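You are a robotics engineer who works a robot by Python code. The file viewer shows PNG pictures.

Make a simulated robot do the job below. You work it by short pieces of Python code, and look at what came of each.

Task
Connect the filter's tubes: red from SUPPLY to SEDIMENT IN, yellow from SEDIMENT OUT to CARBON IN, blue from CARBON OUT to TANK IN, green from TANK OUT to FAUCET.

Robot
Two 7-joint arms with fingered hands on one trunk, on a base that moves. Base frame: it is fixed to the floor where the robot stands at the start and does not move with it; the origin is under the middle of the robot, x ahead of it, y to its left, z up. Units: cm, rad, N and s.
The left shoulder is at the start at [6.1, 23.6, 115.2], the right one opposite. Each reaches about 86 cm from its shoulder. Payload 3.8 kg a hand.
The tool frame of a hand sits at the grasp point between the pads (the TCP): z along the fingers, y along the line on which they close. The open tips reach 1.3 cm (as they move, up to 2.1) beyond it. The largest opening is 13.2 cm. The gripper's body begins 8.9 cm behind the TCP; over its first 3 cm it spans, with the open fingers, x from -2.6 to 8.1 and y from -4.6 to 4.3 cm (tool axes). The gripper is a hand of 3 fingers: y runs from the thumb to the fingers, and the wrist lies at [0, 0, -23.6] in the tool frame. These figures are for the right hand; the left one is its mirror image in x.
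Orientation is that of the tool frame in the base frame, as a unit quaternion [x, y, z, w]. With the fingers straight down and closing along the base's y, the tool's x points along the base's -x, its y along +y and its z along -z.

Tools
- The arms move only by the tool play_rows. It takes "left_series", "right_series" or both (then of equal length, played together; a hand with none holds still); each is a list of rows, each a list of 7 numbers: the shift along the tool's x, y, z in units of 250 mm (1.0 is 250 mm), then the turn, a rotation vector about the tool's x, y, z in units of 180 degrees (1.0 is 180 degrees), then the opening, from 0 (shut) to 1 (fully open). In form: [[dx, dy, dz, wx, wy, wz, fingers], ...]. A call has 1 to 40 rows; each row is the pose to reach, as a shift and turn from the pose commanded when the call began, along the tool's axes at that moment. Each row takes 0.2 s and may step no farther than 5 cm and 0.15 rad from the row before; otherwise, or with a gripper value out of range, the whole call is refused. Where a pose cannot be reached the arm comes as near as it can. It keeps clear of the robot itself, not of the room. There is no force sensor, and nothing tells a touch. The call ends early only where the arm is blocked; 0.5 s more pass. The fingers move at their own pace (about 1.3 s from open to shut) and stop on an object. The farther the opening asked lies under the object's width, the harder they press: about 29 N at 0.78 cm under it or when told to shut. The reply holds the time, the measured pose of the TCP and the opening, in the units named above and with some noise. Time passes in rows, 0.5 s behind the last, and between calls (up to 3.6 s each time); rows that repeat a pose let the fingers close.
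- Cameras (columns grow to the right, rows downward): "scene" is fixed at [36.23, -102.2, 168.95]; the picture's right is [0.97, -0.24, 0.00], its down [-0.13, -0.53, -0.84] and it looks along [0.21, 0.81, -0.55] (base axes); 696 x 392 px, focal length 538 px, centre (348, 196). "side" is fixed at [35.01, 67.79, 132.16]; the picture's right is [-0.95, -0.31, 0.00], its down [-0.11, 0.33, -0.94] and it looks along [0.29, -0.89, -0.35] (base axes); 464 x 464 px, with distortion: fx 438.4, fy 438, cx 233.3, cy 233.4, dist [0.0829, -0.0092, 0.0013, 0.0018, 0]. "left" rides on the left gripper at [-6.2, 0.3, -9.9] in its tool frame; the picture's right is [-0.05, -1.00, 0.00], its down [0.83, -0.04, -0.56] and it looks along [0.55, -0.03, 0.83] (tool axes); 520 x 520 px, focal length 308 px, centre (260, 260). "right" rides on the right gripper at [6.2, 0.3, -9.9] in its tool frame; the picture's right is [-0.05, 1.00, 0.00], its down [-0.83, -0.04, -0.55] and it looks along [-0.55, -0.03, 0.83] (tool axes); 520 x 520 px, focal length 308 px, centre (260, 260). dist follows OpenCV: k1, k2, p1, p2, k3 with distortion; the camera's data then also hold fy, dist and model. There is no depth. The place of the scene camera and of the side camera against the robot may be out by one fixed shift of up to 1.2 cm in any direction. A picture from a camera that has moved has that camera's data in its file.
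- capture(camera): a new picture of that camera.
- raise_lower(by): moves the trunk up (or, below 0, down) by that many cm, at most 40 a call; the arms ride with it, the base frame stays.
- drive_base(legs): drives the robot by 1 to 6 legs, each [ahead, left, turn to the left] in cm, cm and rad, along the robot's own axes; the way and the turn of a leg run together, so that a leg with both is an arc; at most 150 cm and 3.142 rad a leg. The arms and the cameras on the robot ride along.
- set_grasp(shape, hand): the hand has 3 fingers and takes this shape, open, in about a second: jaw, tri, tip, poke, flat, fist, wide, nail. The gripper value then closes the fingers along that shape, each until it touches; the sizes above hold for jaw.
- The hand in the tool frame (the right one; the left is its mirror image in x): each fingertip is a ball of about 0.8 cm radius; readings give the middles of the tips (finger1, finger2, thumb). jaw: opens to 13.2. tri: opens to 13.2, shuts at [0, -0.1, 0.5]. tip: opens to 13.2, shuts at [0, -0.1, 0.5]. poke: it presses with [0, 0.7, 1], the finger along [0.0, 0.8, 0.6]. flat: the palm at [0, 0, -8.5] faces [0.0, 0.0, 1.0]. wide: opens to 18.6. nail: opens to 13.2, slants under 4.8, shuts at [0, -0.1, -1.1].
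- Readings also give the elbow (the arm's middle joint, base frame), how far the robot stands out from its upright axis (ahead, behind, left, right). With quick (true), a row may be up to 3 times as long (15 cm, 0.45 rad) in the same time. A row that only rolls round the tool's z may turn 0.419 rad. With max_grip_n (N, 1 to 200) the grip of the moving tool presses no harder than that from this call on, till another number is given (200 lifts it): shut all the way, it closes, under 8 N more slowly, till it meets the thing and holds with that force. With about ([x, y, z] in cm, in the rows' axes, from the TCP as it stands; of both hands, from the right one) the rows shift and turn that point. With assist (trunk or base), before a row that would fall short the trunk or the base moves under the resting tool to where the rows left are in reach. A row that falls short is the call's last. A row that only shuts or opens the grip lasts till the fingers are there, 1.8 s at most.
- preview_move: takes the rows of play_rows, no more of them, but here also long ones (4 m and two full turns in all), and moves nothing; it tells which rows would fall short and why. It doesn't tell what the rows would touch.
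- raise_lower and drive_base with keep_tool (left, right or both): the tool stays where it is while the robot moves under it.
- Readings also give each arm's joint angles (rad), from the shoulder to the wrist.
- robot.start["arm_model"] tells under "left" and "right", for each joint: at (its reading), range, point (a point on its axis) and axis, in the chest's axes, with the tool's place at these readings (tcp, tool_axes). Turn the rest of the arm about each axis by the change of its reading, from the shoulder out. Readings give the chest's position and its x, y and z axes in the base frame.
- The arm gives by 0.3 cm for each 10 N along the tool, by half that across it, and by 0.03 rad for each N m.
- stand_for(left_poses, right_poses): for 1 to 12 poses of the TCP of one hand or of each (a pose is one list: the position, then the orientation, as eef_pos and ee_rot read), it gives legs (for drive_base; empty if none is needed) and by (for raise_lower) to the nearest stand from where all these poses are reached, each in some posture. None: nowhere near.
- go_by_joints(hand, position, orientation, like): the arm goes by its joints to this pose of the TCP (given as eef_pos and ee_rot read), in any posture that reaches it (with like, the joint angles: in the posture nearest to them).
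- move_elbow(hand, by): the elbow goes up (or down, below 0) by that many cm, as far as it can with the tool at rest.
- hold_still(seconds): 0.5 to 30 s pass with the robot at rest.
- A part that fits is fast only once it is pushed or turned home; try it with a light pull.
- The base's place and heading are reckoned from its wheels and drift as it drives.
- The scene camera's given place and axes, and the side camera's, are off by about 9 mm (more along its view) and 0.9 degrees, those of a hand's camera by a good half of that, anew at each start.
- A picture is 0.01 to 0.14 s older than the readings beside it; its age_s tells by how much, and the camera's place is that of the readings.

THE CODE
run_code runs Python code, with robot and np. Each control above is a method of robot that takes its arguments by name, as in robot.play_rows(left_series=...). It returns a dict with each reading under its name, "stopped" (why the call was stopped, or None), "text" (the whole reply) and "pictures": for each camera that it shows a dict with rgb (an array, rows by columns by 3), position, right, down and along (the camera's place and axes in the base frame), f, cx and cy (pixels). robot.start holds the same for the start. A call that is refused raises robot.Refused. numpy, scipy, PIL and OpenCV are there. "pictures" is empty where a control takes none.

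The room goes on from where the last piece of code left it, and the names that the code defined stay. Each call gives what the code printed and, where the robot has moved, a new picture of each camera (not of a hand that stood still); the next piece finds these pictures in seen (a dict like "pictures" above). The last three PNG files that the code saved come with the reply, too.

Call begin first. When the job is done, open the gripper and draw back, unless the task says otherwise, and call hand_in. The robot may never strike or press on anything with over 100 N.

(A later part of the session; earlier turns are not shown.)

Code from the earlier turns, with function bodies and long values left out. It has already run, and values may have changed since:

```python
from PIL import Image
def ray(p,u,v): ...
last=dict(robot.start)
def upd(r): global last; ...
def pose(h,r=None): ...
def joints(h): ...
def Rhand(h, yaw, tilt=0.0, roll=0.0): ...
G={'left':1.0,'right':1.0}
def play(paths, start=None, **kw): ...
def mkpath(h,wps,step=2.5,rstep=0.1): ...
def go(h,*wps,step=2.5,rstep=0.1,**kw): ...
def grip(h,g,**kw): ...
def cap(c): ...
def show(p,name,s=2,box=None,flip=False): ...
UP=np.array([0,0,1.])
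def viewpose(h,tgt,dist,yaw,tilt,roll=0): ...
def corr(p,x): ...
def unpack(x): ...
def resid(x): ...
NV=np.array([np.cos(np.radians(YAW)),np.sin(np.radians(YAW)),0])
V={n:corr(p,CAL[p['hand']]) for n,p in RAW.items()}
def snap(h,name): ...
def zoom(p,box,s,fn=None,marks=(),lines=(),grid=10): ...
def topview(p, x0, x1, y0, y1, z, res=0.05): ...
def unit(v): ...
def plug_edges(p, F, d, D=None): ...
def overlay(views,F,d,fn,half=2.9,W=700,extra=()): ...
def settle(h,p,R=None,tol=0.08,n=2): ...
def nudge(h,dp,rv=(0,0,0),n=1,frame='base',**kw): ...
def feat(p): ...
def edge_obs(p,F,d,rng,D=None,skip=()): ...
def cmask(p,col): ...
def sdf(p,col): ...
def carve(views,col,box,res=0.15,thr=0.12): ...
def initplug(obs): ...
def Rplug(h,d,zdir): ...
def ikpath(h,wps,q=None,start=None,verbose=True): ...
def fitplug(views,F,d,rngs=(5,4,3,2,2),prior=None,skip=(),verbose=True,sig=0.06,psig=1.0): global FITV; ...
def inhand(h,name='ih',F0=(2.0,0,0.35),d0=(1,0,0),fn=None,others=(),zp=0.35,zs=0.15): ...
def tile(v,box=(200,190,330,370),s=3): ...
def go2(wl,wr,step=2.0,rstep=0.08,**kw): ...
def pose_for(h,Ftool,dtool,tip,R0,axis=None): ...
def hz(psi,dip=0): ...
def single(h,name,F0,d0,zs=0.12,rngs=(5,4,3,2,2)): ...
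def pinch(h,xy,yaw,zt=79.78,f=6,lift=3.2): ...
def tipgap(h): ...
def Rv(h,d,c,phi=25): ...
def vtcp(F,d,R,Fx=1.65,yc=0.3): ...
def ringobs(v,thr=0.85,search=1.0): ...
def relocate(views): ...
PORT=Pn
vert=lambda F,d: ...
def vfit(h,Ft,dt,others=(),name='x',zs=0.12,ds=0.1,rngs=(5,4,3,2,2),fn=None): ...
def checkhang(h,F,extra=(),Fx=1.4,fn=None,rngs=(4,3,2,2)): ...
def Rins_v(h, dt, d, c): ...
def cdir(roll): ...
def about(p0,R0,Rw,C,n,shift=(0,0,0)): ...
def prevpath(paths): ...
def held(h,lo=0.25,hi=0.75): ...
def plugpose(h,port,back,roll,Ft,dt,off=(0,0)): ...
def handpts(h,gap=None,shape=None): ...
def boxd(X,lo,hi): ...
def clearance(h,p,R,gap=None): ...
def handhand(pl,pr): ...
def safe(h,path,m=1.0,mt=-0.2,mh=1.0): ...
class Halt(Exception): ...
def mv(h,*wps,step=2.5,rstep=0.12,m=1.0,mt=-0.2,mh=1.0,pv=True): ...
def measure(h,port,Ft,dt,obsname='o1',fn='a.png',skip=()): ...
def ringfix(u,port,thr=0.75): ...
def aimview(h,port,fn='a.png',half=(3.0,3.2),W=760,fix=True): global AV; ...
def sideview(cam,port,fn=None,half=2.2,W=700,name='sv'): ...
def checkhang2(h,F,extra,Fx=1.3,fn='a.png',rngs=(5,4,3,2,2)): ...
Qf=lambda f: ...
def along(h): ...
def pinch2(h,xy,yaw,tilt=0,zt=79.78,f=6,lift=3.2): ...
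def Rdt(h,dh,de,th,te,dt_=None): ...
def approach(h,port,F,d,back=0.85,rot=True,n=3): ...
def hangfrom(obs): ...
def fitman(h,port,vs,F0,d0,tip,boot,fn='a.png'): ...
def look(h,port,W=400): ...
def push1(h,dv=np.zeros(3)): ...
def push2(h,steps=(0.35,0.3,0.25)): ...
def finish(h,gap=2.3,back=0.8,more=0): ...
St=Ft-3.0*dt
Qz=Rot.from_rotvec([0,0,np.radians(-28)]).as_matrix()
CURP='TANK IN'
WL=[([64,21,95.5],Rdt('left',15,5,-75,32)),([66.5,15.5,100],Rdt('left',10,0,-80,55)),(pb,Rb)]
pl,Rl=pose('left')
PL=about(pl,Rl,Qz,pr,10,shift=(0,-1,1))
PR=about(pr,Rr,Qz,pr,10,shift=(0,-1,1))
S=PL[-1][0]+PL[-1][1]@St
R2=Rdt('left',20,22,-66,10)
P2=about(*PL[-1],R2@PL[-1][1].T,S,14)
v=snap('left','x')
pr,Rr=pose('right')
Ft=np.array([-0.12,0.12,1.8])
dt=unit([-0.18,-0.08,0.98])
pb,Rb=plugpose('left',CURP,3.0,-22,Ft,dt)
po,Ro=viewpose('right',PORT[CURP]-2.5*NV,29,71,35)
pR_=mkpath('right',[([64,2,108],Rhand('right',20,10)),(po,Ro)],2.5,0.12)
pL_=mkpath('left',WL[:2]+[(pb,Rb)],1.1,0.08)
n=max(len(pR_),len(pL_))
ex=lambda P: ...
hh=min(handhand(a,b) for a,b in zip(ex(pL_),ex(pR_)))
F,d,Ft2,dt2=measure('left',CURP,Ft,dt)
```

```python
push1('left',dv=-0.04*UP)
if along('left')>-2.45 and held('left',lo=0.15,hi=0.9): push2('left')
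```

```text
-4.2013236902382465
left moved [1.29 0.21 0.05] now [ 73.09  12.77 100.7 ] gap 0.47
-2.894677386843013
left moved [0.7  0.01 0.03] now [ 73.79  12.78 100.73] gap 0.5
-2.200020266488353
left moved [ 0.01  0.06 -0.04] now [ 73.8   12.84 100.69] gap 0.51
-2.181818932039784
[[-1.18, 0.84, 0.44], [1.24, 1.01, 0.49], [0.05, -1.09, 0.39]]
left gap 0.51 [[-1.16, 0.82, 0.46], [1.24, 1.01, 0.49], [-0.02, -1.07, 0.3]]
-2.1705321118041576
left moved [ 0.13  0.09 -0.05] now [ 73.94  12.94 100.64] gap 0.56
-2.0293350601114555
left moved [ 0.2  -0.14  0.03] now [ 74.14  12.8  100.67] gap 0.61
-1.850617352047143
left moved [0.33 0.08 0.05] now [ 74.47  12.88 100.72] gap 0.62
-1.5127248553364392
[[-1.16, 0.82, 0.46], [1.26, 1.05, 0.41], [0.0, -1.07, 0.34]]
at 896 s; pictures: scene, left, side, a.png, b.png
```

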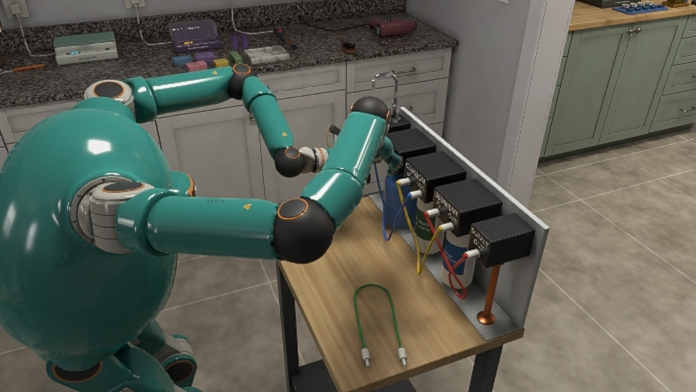

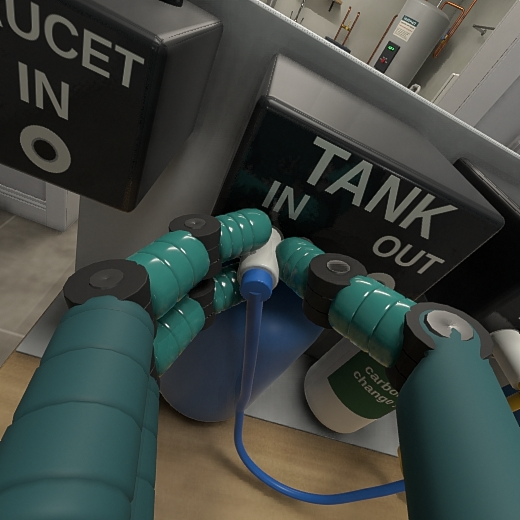

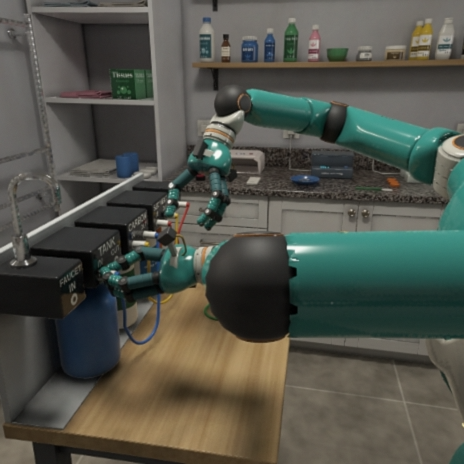

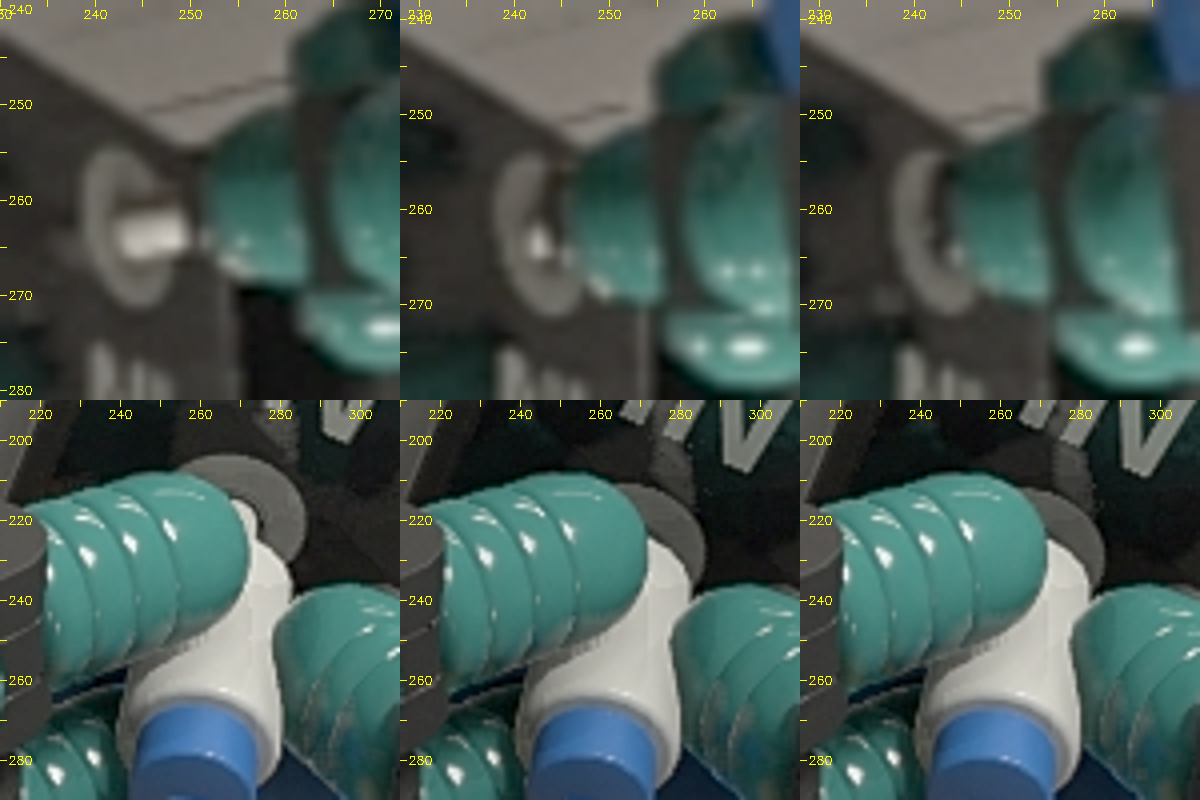

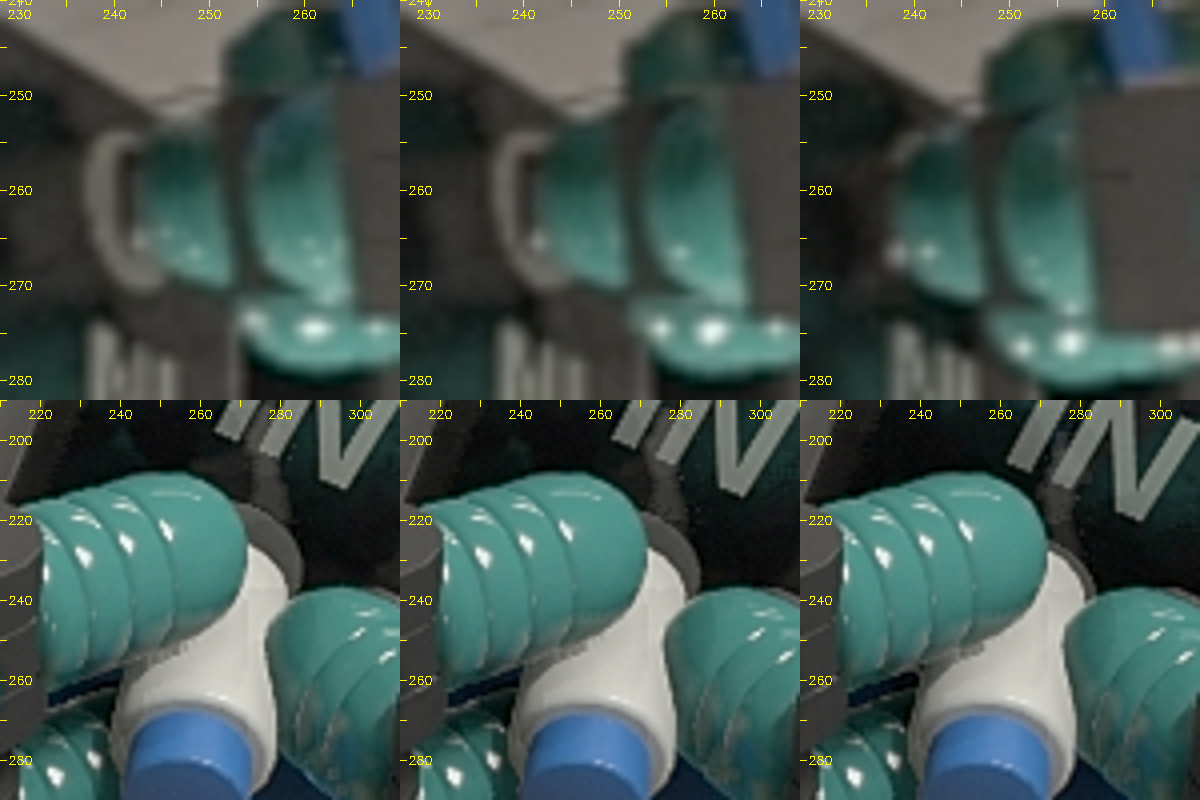

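```python
finish('left',back=0.8,more=0.15)
```

```text
left moved [0.01 0.   0.  ] now [ 74.48  12.88 100.72] gap 0.62
-1.5028209379434045
left moved [-0.06 -0.01  0.01] now [ 74.42  12.87 100.73] gap 0.57
-1.5636273451441753
left moved [ 0.03 -0.04  0.  ] now [ 74.45  12.83 100.73] gap 0.56
-1.5394472043354517
left moved [0.02 0.01 0.  ] now [ 74.47  12.84 100.73] gap 0.57
-1.5182564667068053
left gap 2.49 [[-1.17, 2.12, 0.45], [1.24, 2.0, 0.5], [-0.02, -2.02, 0.4]]
left p=[ 67.48  11.93 103.01] gap=2.31 q=[ 1.83  0.68 -1.6   2.07  0.1  -1.75 -2.43] elb=[43.89, 36.8, 115.59] err=[-0.05 -0.14  0.06] rerr=[0. 0. 0.]
at 901 s; pictures: scene, left, side, a.png
```

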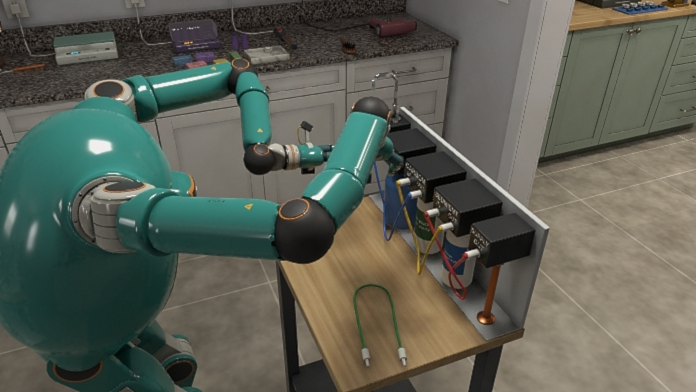

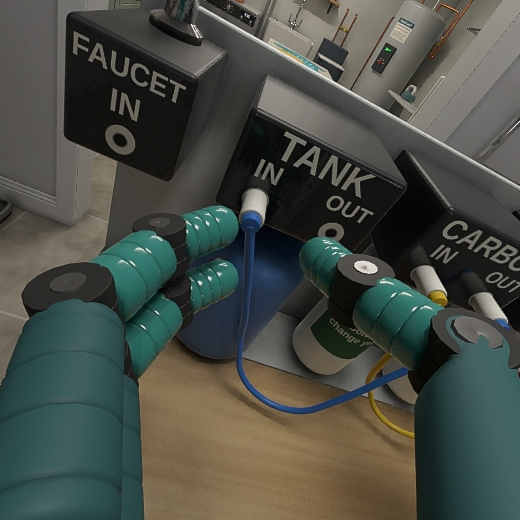

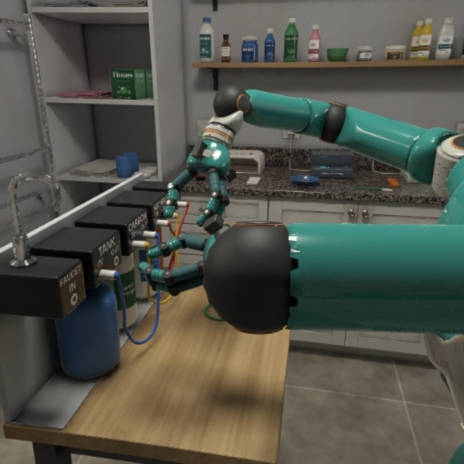

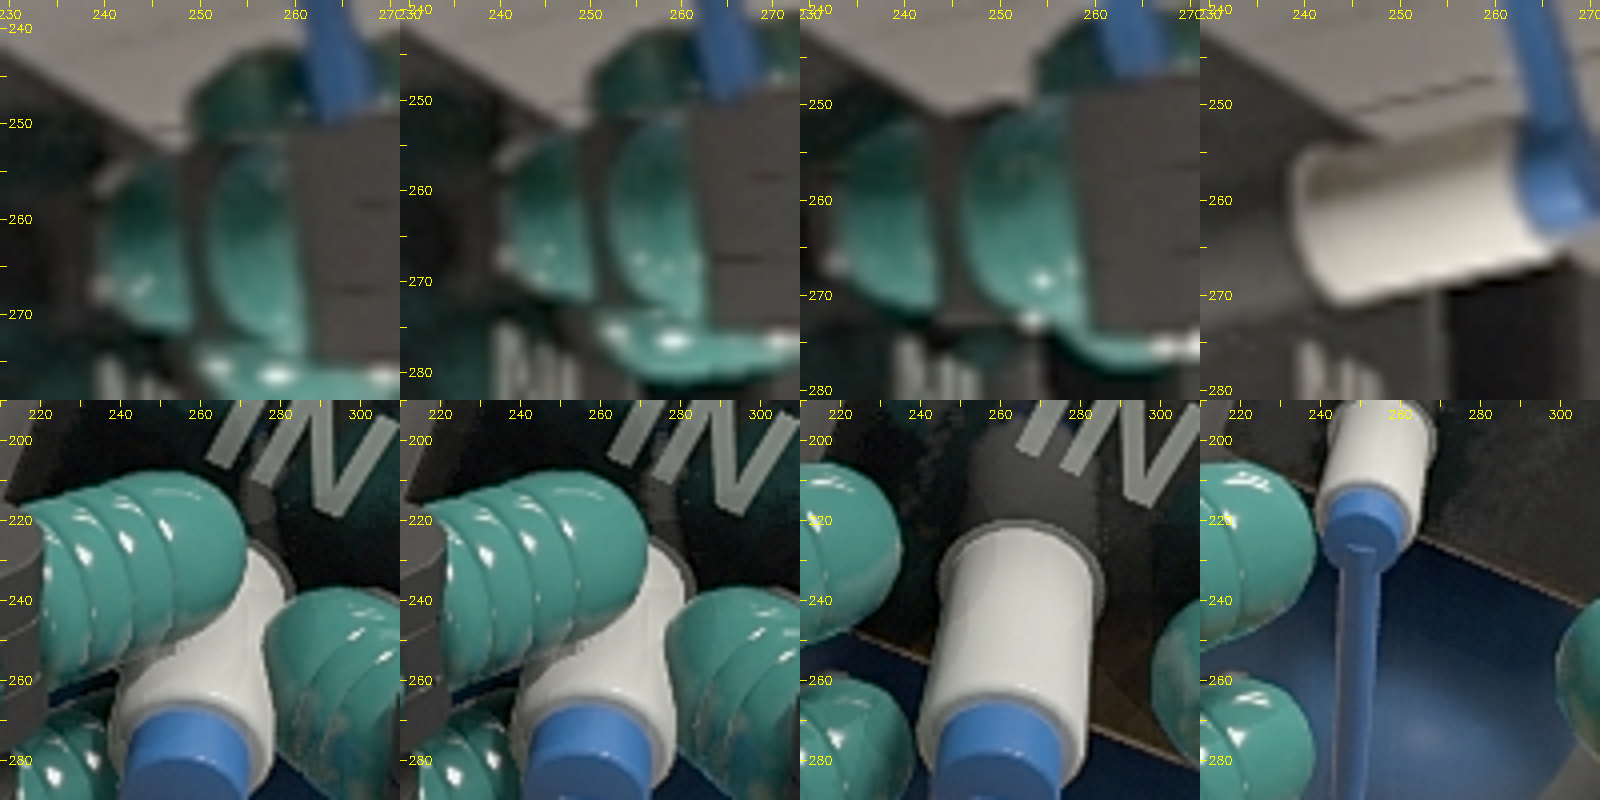

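```python
G['left']=5/13.2
pL,RL=viewpose('left',[61,0,82],38,-55,15); print(pL)
WL=[([62,15,102],Rdt('left',15,30,-75,30)),(pL,RL)]
ikpath('left',WL); mv('left',*WL)
G['right']=1.9/13.2
mv('right',([63,-8,100],Rhand('right',40,15)),([65,-10.9,85.5],Rhand('right',0,0)),mt=-2)
upd(robot.hold_still(seconds=0.5)); print(last['right_shape'],last['right_fingertips'])
v=snap('right','p1')
Image.fromarray(topview(v,56,74,-22,-4,80.3,0.025)).save('b.png')
```

```text
[48.84 15.9  99.09]
  ik [ 62.  15. 102.] q [ 1.61  0.82 -1.05  2.21  0.66 -1.75 -2.01] e 0.00 worst 0.00 elbow [ 40.8   42.52 111.99] wrist [ 43.6   13.11 116.72]
  ik [48.84 15.9  99.09] q [ 1.33  0.79 -0.52  2.19  1.46 -1.93 -1.2 ] e 0.00 worst 0.00 elbow [ 37.9   44.54 105.15] wrist [ 45.33  20.91 121.92]
left [48.86 15.79 99.39] err 0.32 q [ 1.56  1.02 -0.81  2.2   1.6  -1.62 -1.16] gap 4.88
right [ 65.19 -11.03  85.45] err 0.24 q [ 1.73  1.08 -1.48  1.65  1.63 -1.33 -0.49] gap 1.95
nail [[1.1, 1.8, -1.14], [-1.17, 1.82, -1.1], [-0.03, -1.89, -1.13]]
at 909 s; pictures: scene, right, left, side, b.png
```

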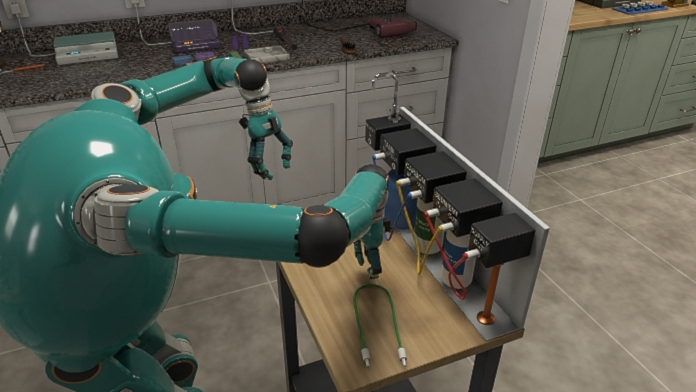

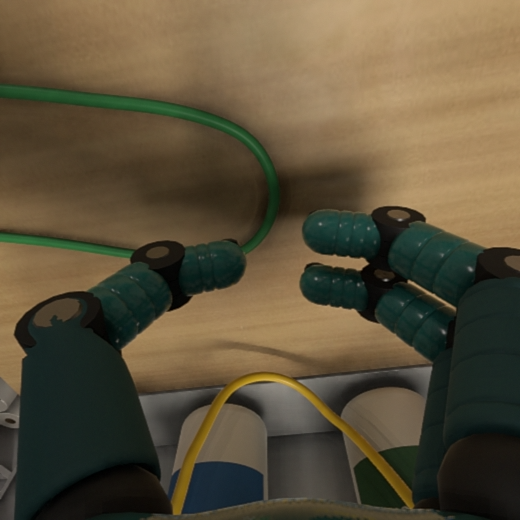

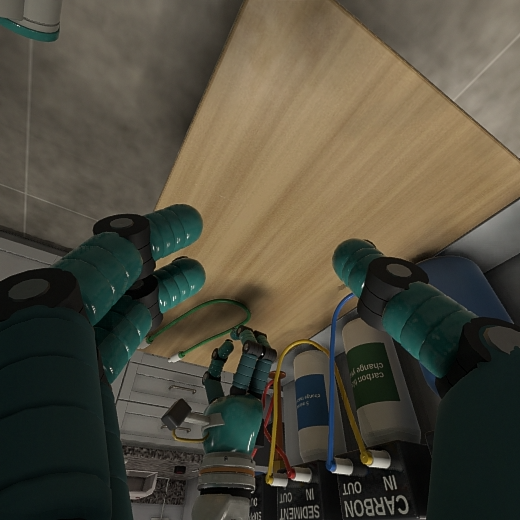

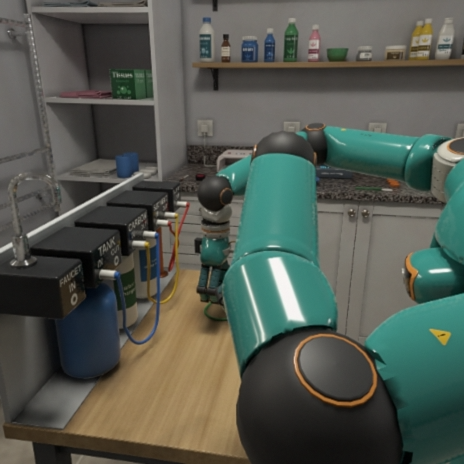

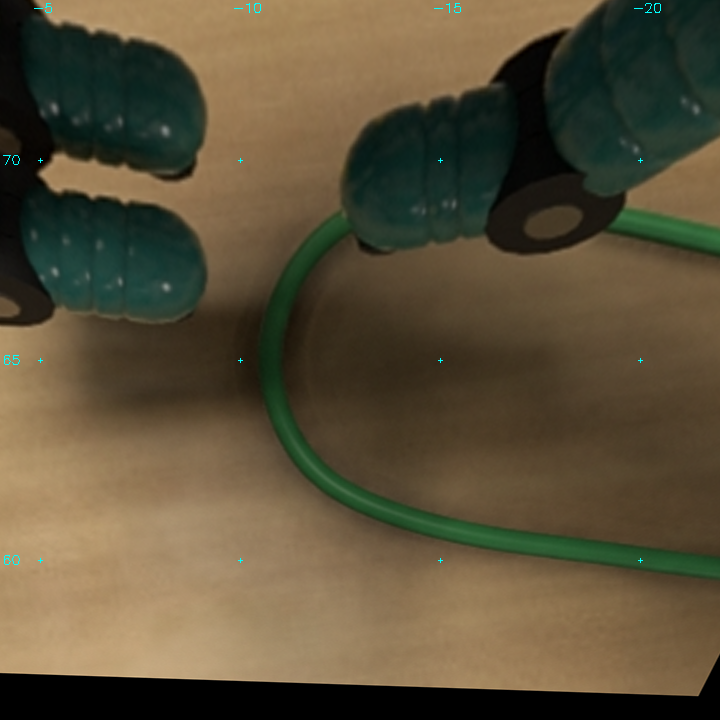

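```python
pl,Rl=pose('left'); mv('left',([52,27,99],Rl))
pinch2('right',(65,-10.85),0,0,zt=79.78,lift=1.2)
mv('right',([62,3,81.2],Rhand('right',-3)),([61.5,14,81],Rhand('right',-10)),step=1.2,mt=-2)
nudge('right',[0,0,-0.7]); grip('right',2.2/13.2)
p,R=pose('right'); mv('right',(p+[0,0,6],R),mt=-2)
pR,RR=viewpose('right',[61,6,82],34,75,18); print(pR)
G['right']=5/13.2
mv('right',([58,2,95],Rhand('right',35,10)),(pR,RR),mt=-2)
v=snap('right','p1'); w=snap('left','p2')
Image.fromarray(np.hstack([topview(v,48,74,-14,18,80.3,0.04),topview(w,48,74,-14,18,80.3,0.04)])).save('b.png')
```

```text
left [52.1  27.33 99.09] err 0.36 q [ 1.38  1.29 -0.7   2.07  1.67 -1.56 -1.57] gap 4.88
right p=[ 65.06 -10.71  82.12] gap=1.95 q=[ 1.67  1.04 -1.5   1.63  1.58 -1.27 -0.47] elb=[48.93, -34.68, 114.52] err=[0.06 0.14 0.14] rerr=[ 0.23  0.11 -0.46]
right p=[ 64.87 -10.92  79.88] gap=1.95 q=[ 1.65  1.03 -1.54  1.62  1.56 -1.22 -0.48] elb=[49.4, -34.74, 113.42] err=[-0.13 -0.07  0.1 ] rerr=[ 0.34 -0.11 -0.  ]
right gap 0.03 [[1.23, 0.61, -0.98], [-1.23, 0.57, -1.07], [-0.07, -1.05, -1.1]]
right moved [ 0.03 -0.11  1.06] now [ 64.89 -10.93  80.88] gap 0.03
[[1.23, 0.61, -0.98], [-1.23, 0.57, -1.07], [0.01, -1.05, -1.01]] tipgap 1.6400000000000001
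right [61.33 13.93 80.96] err 0.19 q [ 1.8   0.37 -1.49  1.17  1.58 -1.35 -0.09] gap 0.03
right moved [-0.04  0.03 -0.61] now [61.29 13.96 80.35] gap 0.03
right gap 2.11 [[1.22, 1.92, -1.13], [-1.18, 1.83, -1.17], [0.06, -2.09, -1.24]]
right [61.41 13.89 86.1 ] err 0.30 q [ 1.87  0.41 -1.45  1.21  1.63 -1.42 -0.07] gap 2.11
[ 55.72 -10.93  95.54]
right [ 55.74 -11.08  95.76] err 0.27 q [ 1.67  1.48 -1.24  2.17  1.76 -1.17 -1.68] gap 4.93
at 927 s; pictures: scene, right, left, side, b.png
```

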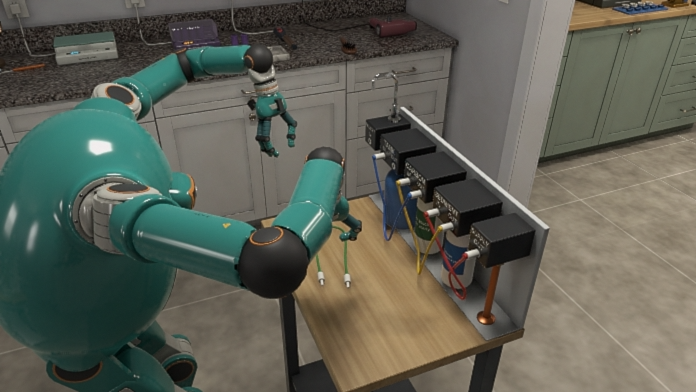

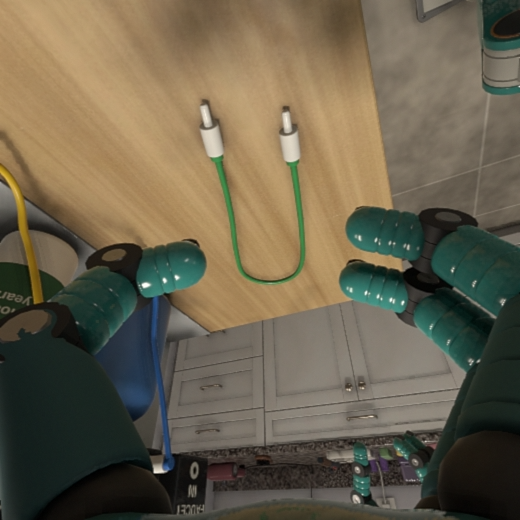

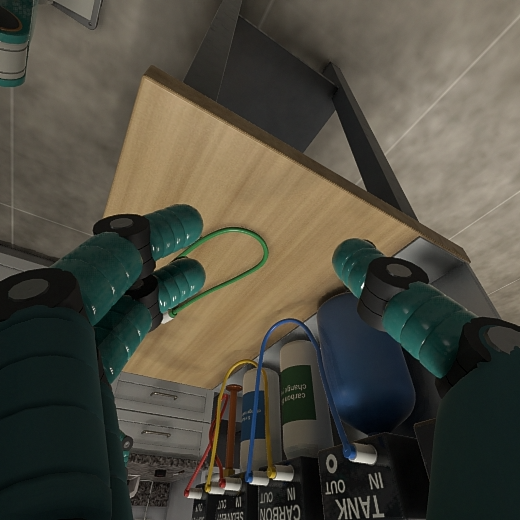

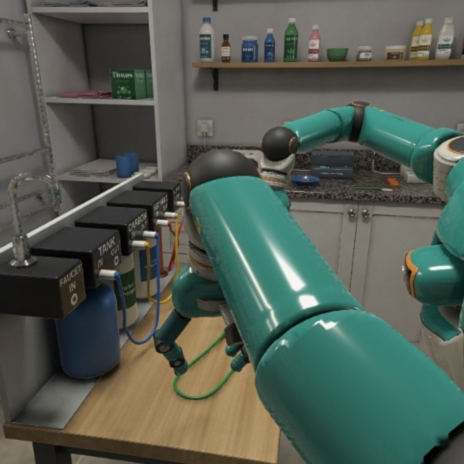

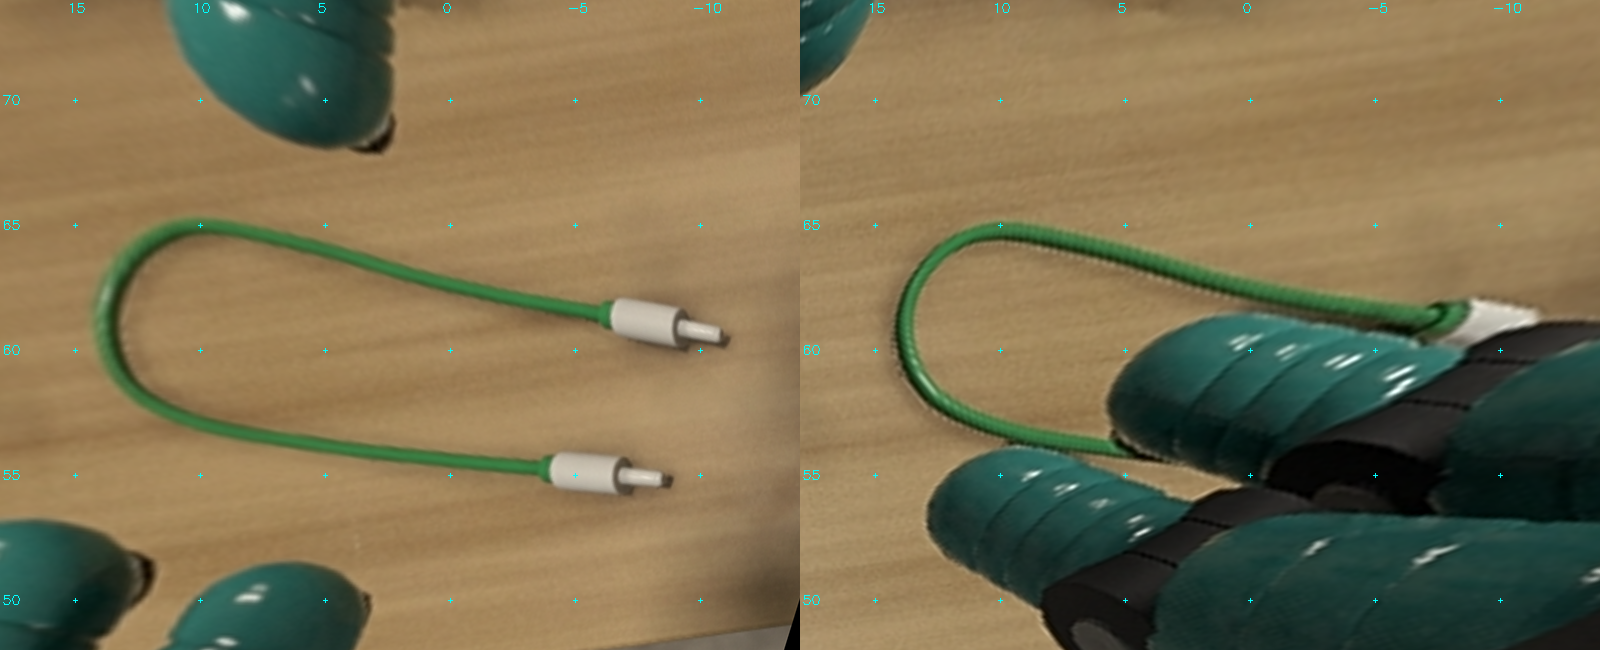

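```python
upd(robot.set_grasp(shape='nail',hand='left')); G['left']=1.0
grip('left',1.9/13.2,max_grip_n=6)
W=[([60,14,93],Rhand('left',20,5)),([64.3,6.5,85],Rhand('left',77,0))]
ikpath('left',W); mv('left',*W,mt=-2); upd(robot.hold_still(seconds=0.5))
v=snap('left','p1')
Image.fromarray(topview(v,54,72,-4,16,80.3,0.025)).save('b.png'); print(last['left_fingertips'])
```

```text
left gap 1.97 [[-1.16, 1.66, -1.1], [1.24, 1.73, -1.11], [0.06, -1.9, -1.24]]
  ik [60. 14. 93.] q [ 1.63  0.67 -1.    1.63  1.36 -1.77 -0.12] e 0.00 worst 0.00 elbow [ 42.73  38.33 110.78] wrist [ 58.06  13.3  116.55]
  ik [64.3  6.5 85. ] q [ 1.6   0.34 -1.02  1.16  1.22 -1.67  0.7 ] e 0.00 worst 0.00 elbow [ 44.28  28.64 106.55] wrist [ 64.29   6.5  108.64]
left [64.25  6.18 84.69] err 0.45 q [ 1.61  0.33 -1.03  1.14  1.23 -1.67  0.7 ] gap 1.97
[[-1.15, 1.85, -1.08], [1.24, 1.73, -1.11], [0.06, -1.9, -1.24]]
at 935 s; pictures: scene, left, side, b.png
```

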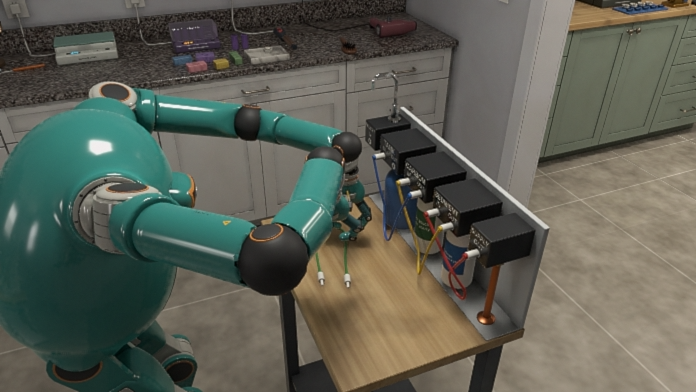

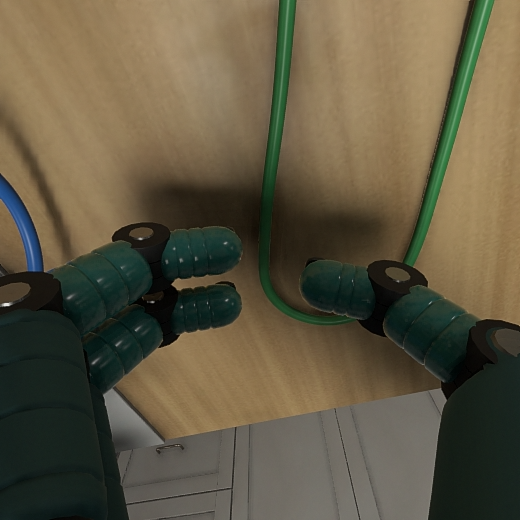

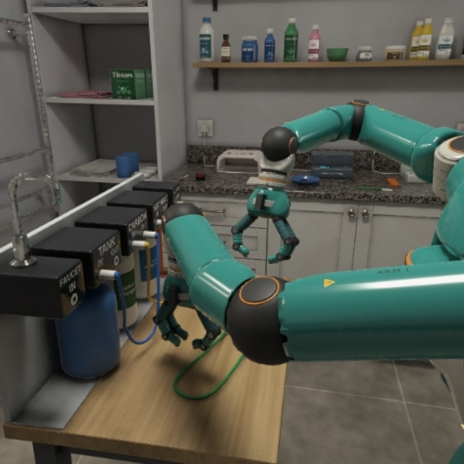

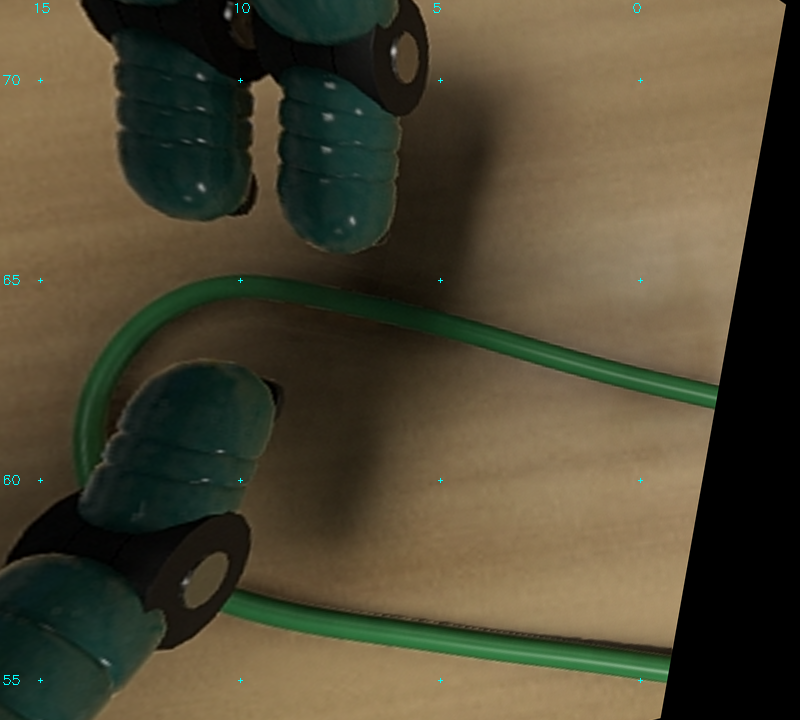

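```python
pr,Rr=pose('right'); mv('right',(pr+[0,-2,1],Rr))
pinch2('left',(64.35,6.5),78,0,zt=79.78)
assert tipgap('left')>1.35
mv('left',([65,10,87],Rhand('left',42)),([65.5,11,94],Rhand('left',60)),step=1.0,rstep=0.06,mt=-2)
upd(robot.hold_still(seconds=0.5))
w=snap('right','h1'); show(w,'a.png',2); print(tipgap('left'))
```

```text
right [ 55.87 -12.91  96.87] err 0.14 q [ 1.7   1.55 -1.25  2.17  1.81 -1.18 -1.74] gap 4.93
left p=[64.37  6.52 82.06] gap=1.97 q=[ 1.57  0.33 -1.04  1.12  1.19 -1.63  0.7 ] elb=[43.98, 28.59, 104.85] err=[0.02 0.02 0.08] rerr=[0.02 0.16 0.07]
left p=[64.3   6.62 79.71] gap=1.97 q=[ 1.54  0.31 -1.06  1.1   1.17 -1.59  0.69] elb=[43.48, 28.42, 103.87] err=[-0.05  0.12 -0.07] rerr=[0.02 0.16 0.07]
left gap 0.04 [[-1.2, 0.49, -1.01], [1.14, 0.66, -1.04], [0.01, -1.17, -1.07]]
left moved [ 0.   -0.04  2.99] now [64.32  6.62 82.83] gap 0.04
[[-1.2, 0.49, -1.01], [1.21, 0.6, -0.92], [0.04, -0.99, -1.14]] tipgap 1.535
left [65.52 11.09 94.24] err 0.26 q [ 1.74  0.48 -0.98  1.2   1.36 -1.8   0.36] gap 0.04
1.535
at 946 s; pictures: scene, right, left, side, a.png
```

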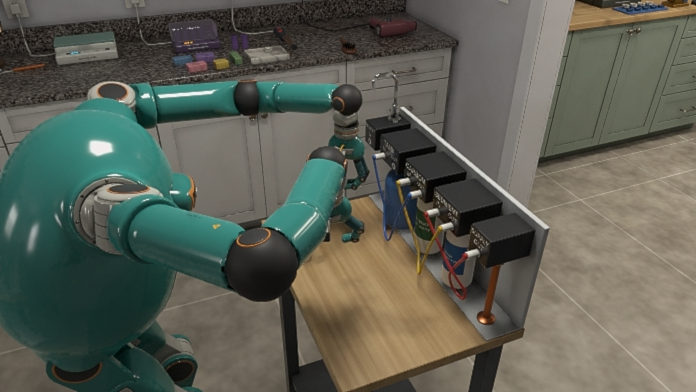

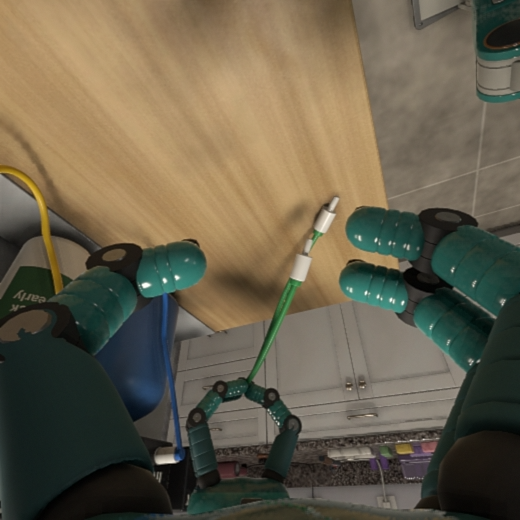

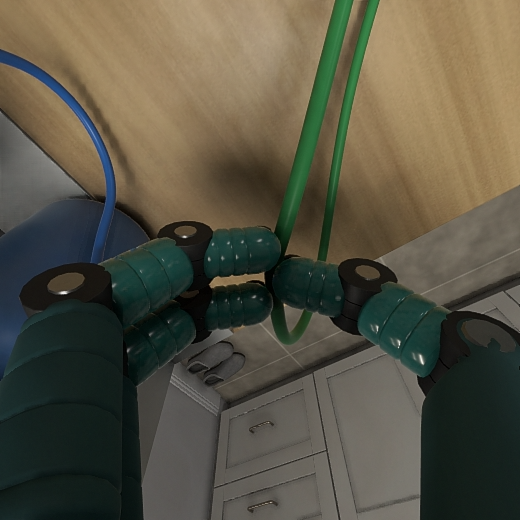

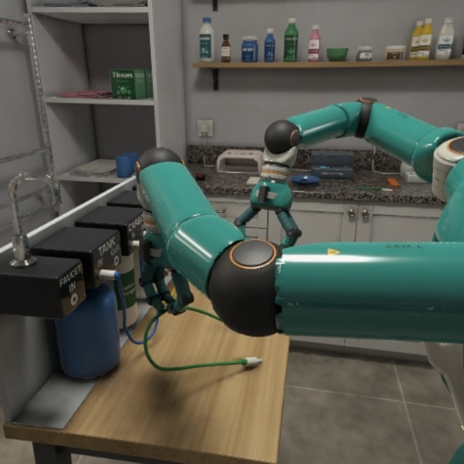

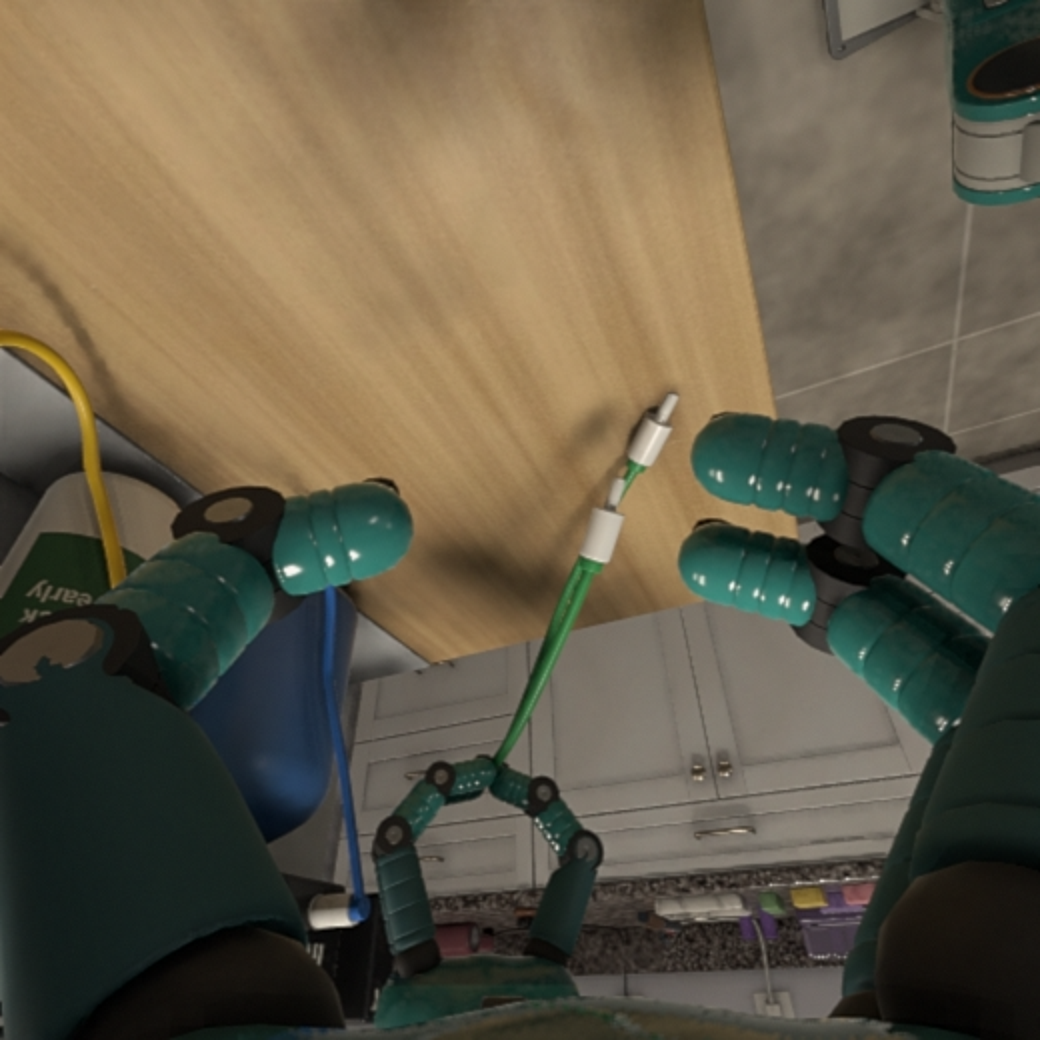

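```python
upd(robot.set_grasp(shape='jaw',hand='right')); G['right']=6/13.2; grip('right',G['right'])
o,dr=ray(w,300,268); F=o+dr*(88-o[2])/dr[2]; print(F)
pa,Ra=viewpose('right',F,22,110,35); pb_,Rb_=viewpose('right',F,22,40,25)
ikpath('right',[(pa,Ra),(pb_,Rb_)])
mv('right',(pa,Ra)); upd(robot.hold_still(seconds=0.5)); snap('right','h2'); show(V['h2'],'a.png',2)
```

```text
right gap 6.01 [[1.2, 3.67, 0.67], [-1.24, 3.76, 0.53], [-0.03, -4.02, 0.47]]
[56.47  0.82 88.  ]
  ik [59.46 -8.45 91.42] q [ 1.47  1.31 -1.17  1.75  2.13 -1.15 -2.73] e 0.00 worst 0.00 elbow [ 43.81 -42.85 114.41] wrist [ 64.11 -21.19 110.77]
  ik [49.36 -4.68 93.06] q [ 1.03  0.77 -0.45  2.46  1.07 -1.96 -0.74] e 1.45 worst 1.45 elbow [ 44.03 -34.7   97.14] wrist [ 43.4  -10.51 114.71]
right [59.23 -8.34 91.18] err 0.35 q [ 1.49  1.32 -1.2   1.76  2.14 -1.13 -2.74] gap 6.01
at 954 s; pictures: scene, right, side, a.png
```

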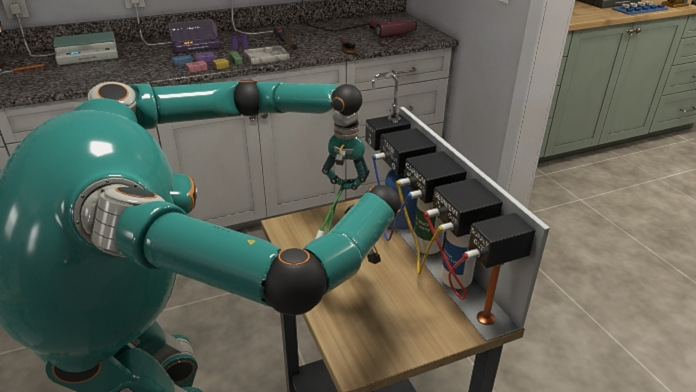

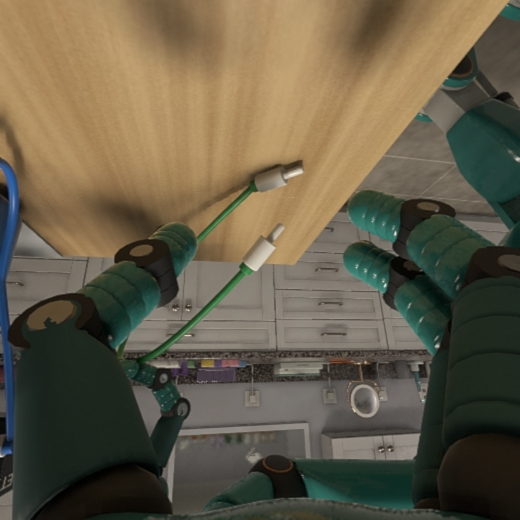

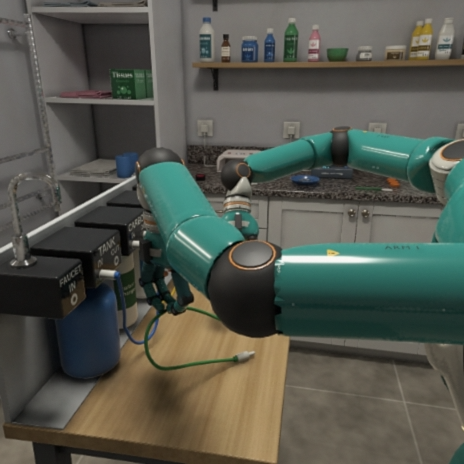

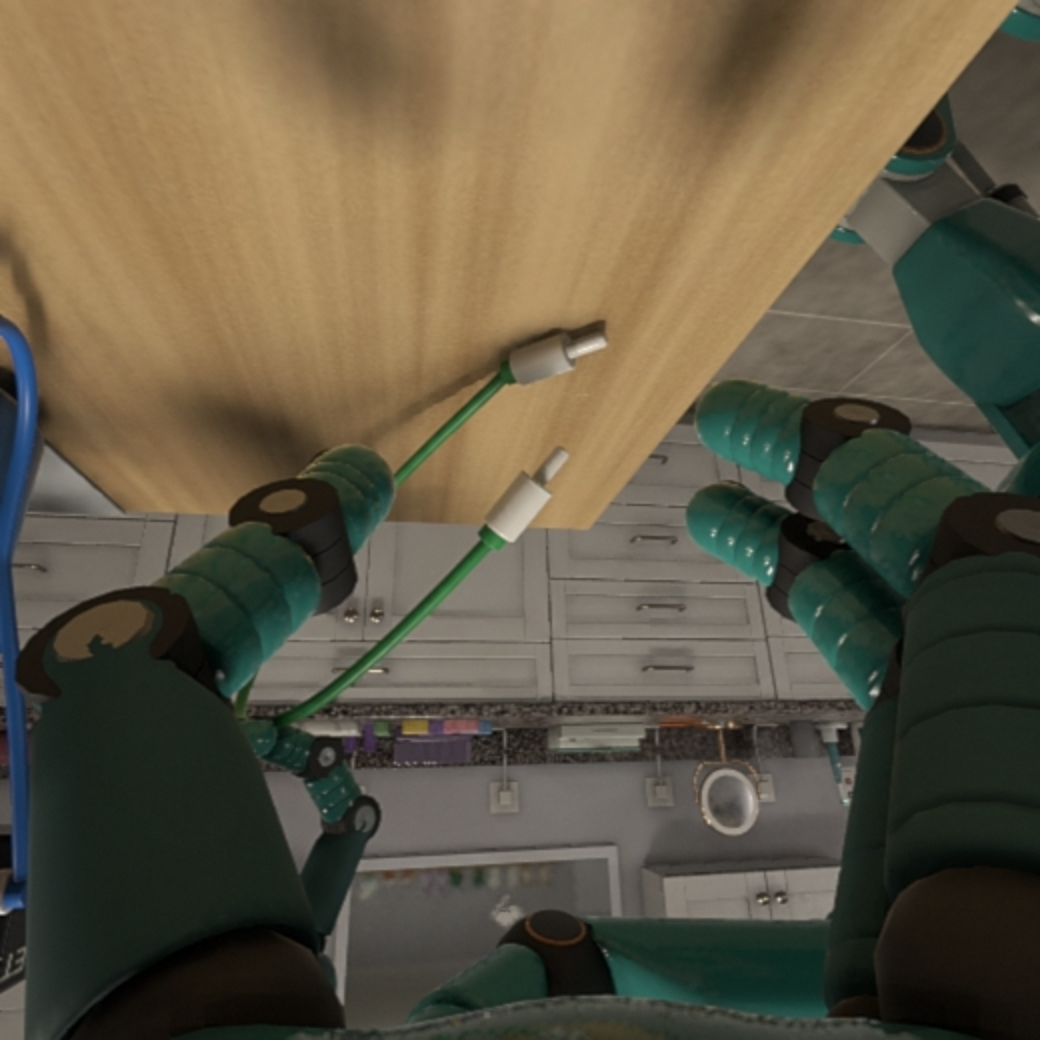

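```python
print(list(V.keys()))
st=robot.start['pictures']; print(st.keys())
a=zoom(st['scene'],(280,220,450,380),4.5); b=zoom(st['side'],(140,240,310,400),4.5)
Image.fromarray(np.hstack([a,b])).save('b.png')
upd(robot.hold_still(seconds=5)); v=snap('right','h2b')
Image.fromarray(np.hstack([zoom(u,(190,140,330,300),4.5) for u in (V['h2'],v)])).save('a.png')
```

```text
['L0', 'R0', 'L1', 'L2', 'Lp0', 'Lp1', 'Lp2', 'Lq0', 'Lq1', 'Lq2', 'Rq0', 'Rq1', 'Rq2', 'Rq3', 'Rq4', 'Rq5', 'a1', 'a2', 'a3', 'o', 'a4', 'f1', 'f2', 't1', 't2', 'u1', 'u2', 'u3', 'g', 'h1', 'h2', 'h3', 'h4', 'h5', 'ih', 'x', 'h0', 'h6', 'c1', 'c2', 'c3', 'o1', 'aimright', 'aimleft', 'sv', 'r1', 'l1', 'p1', 'p2', 'x0']
dict_keys(['scene', 'right', 'left', 'side'])
at 959 s; pictures: scene, side, b.png, a.png
```

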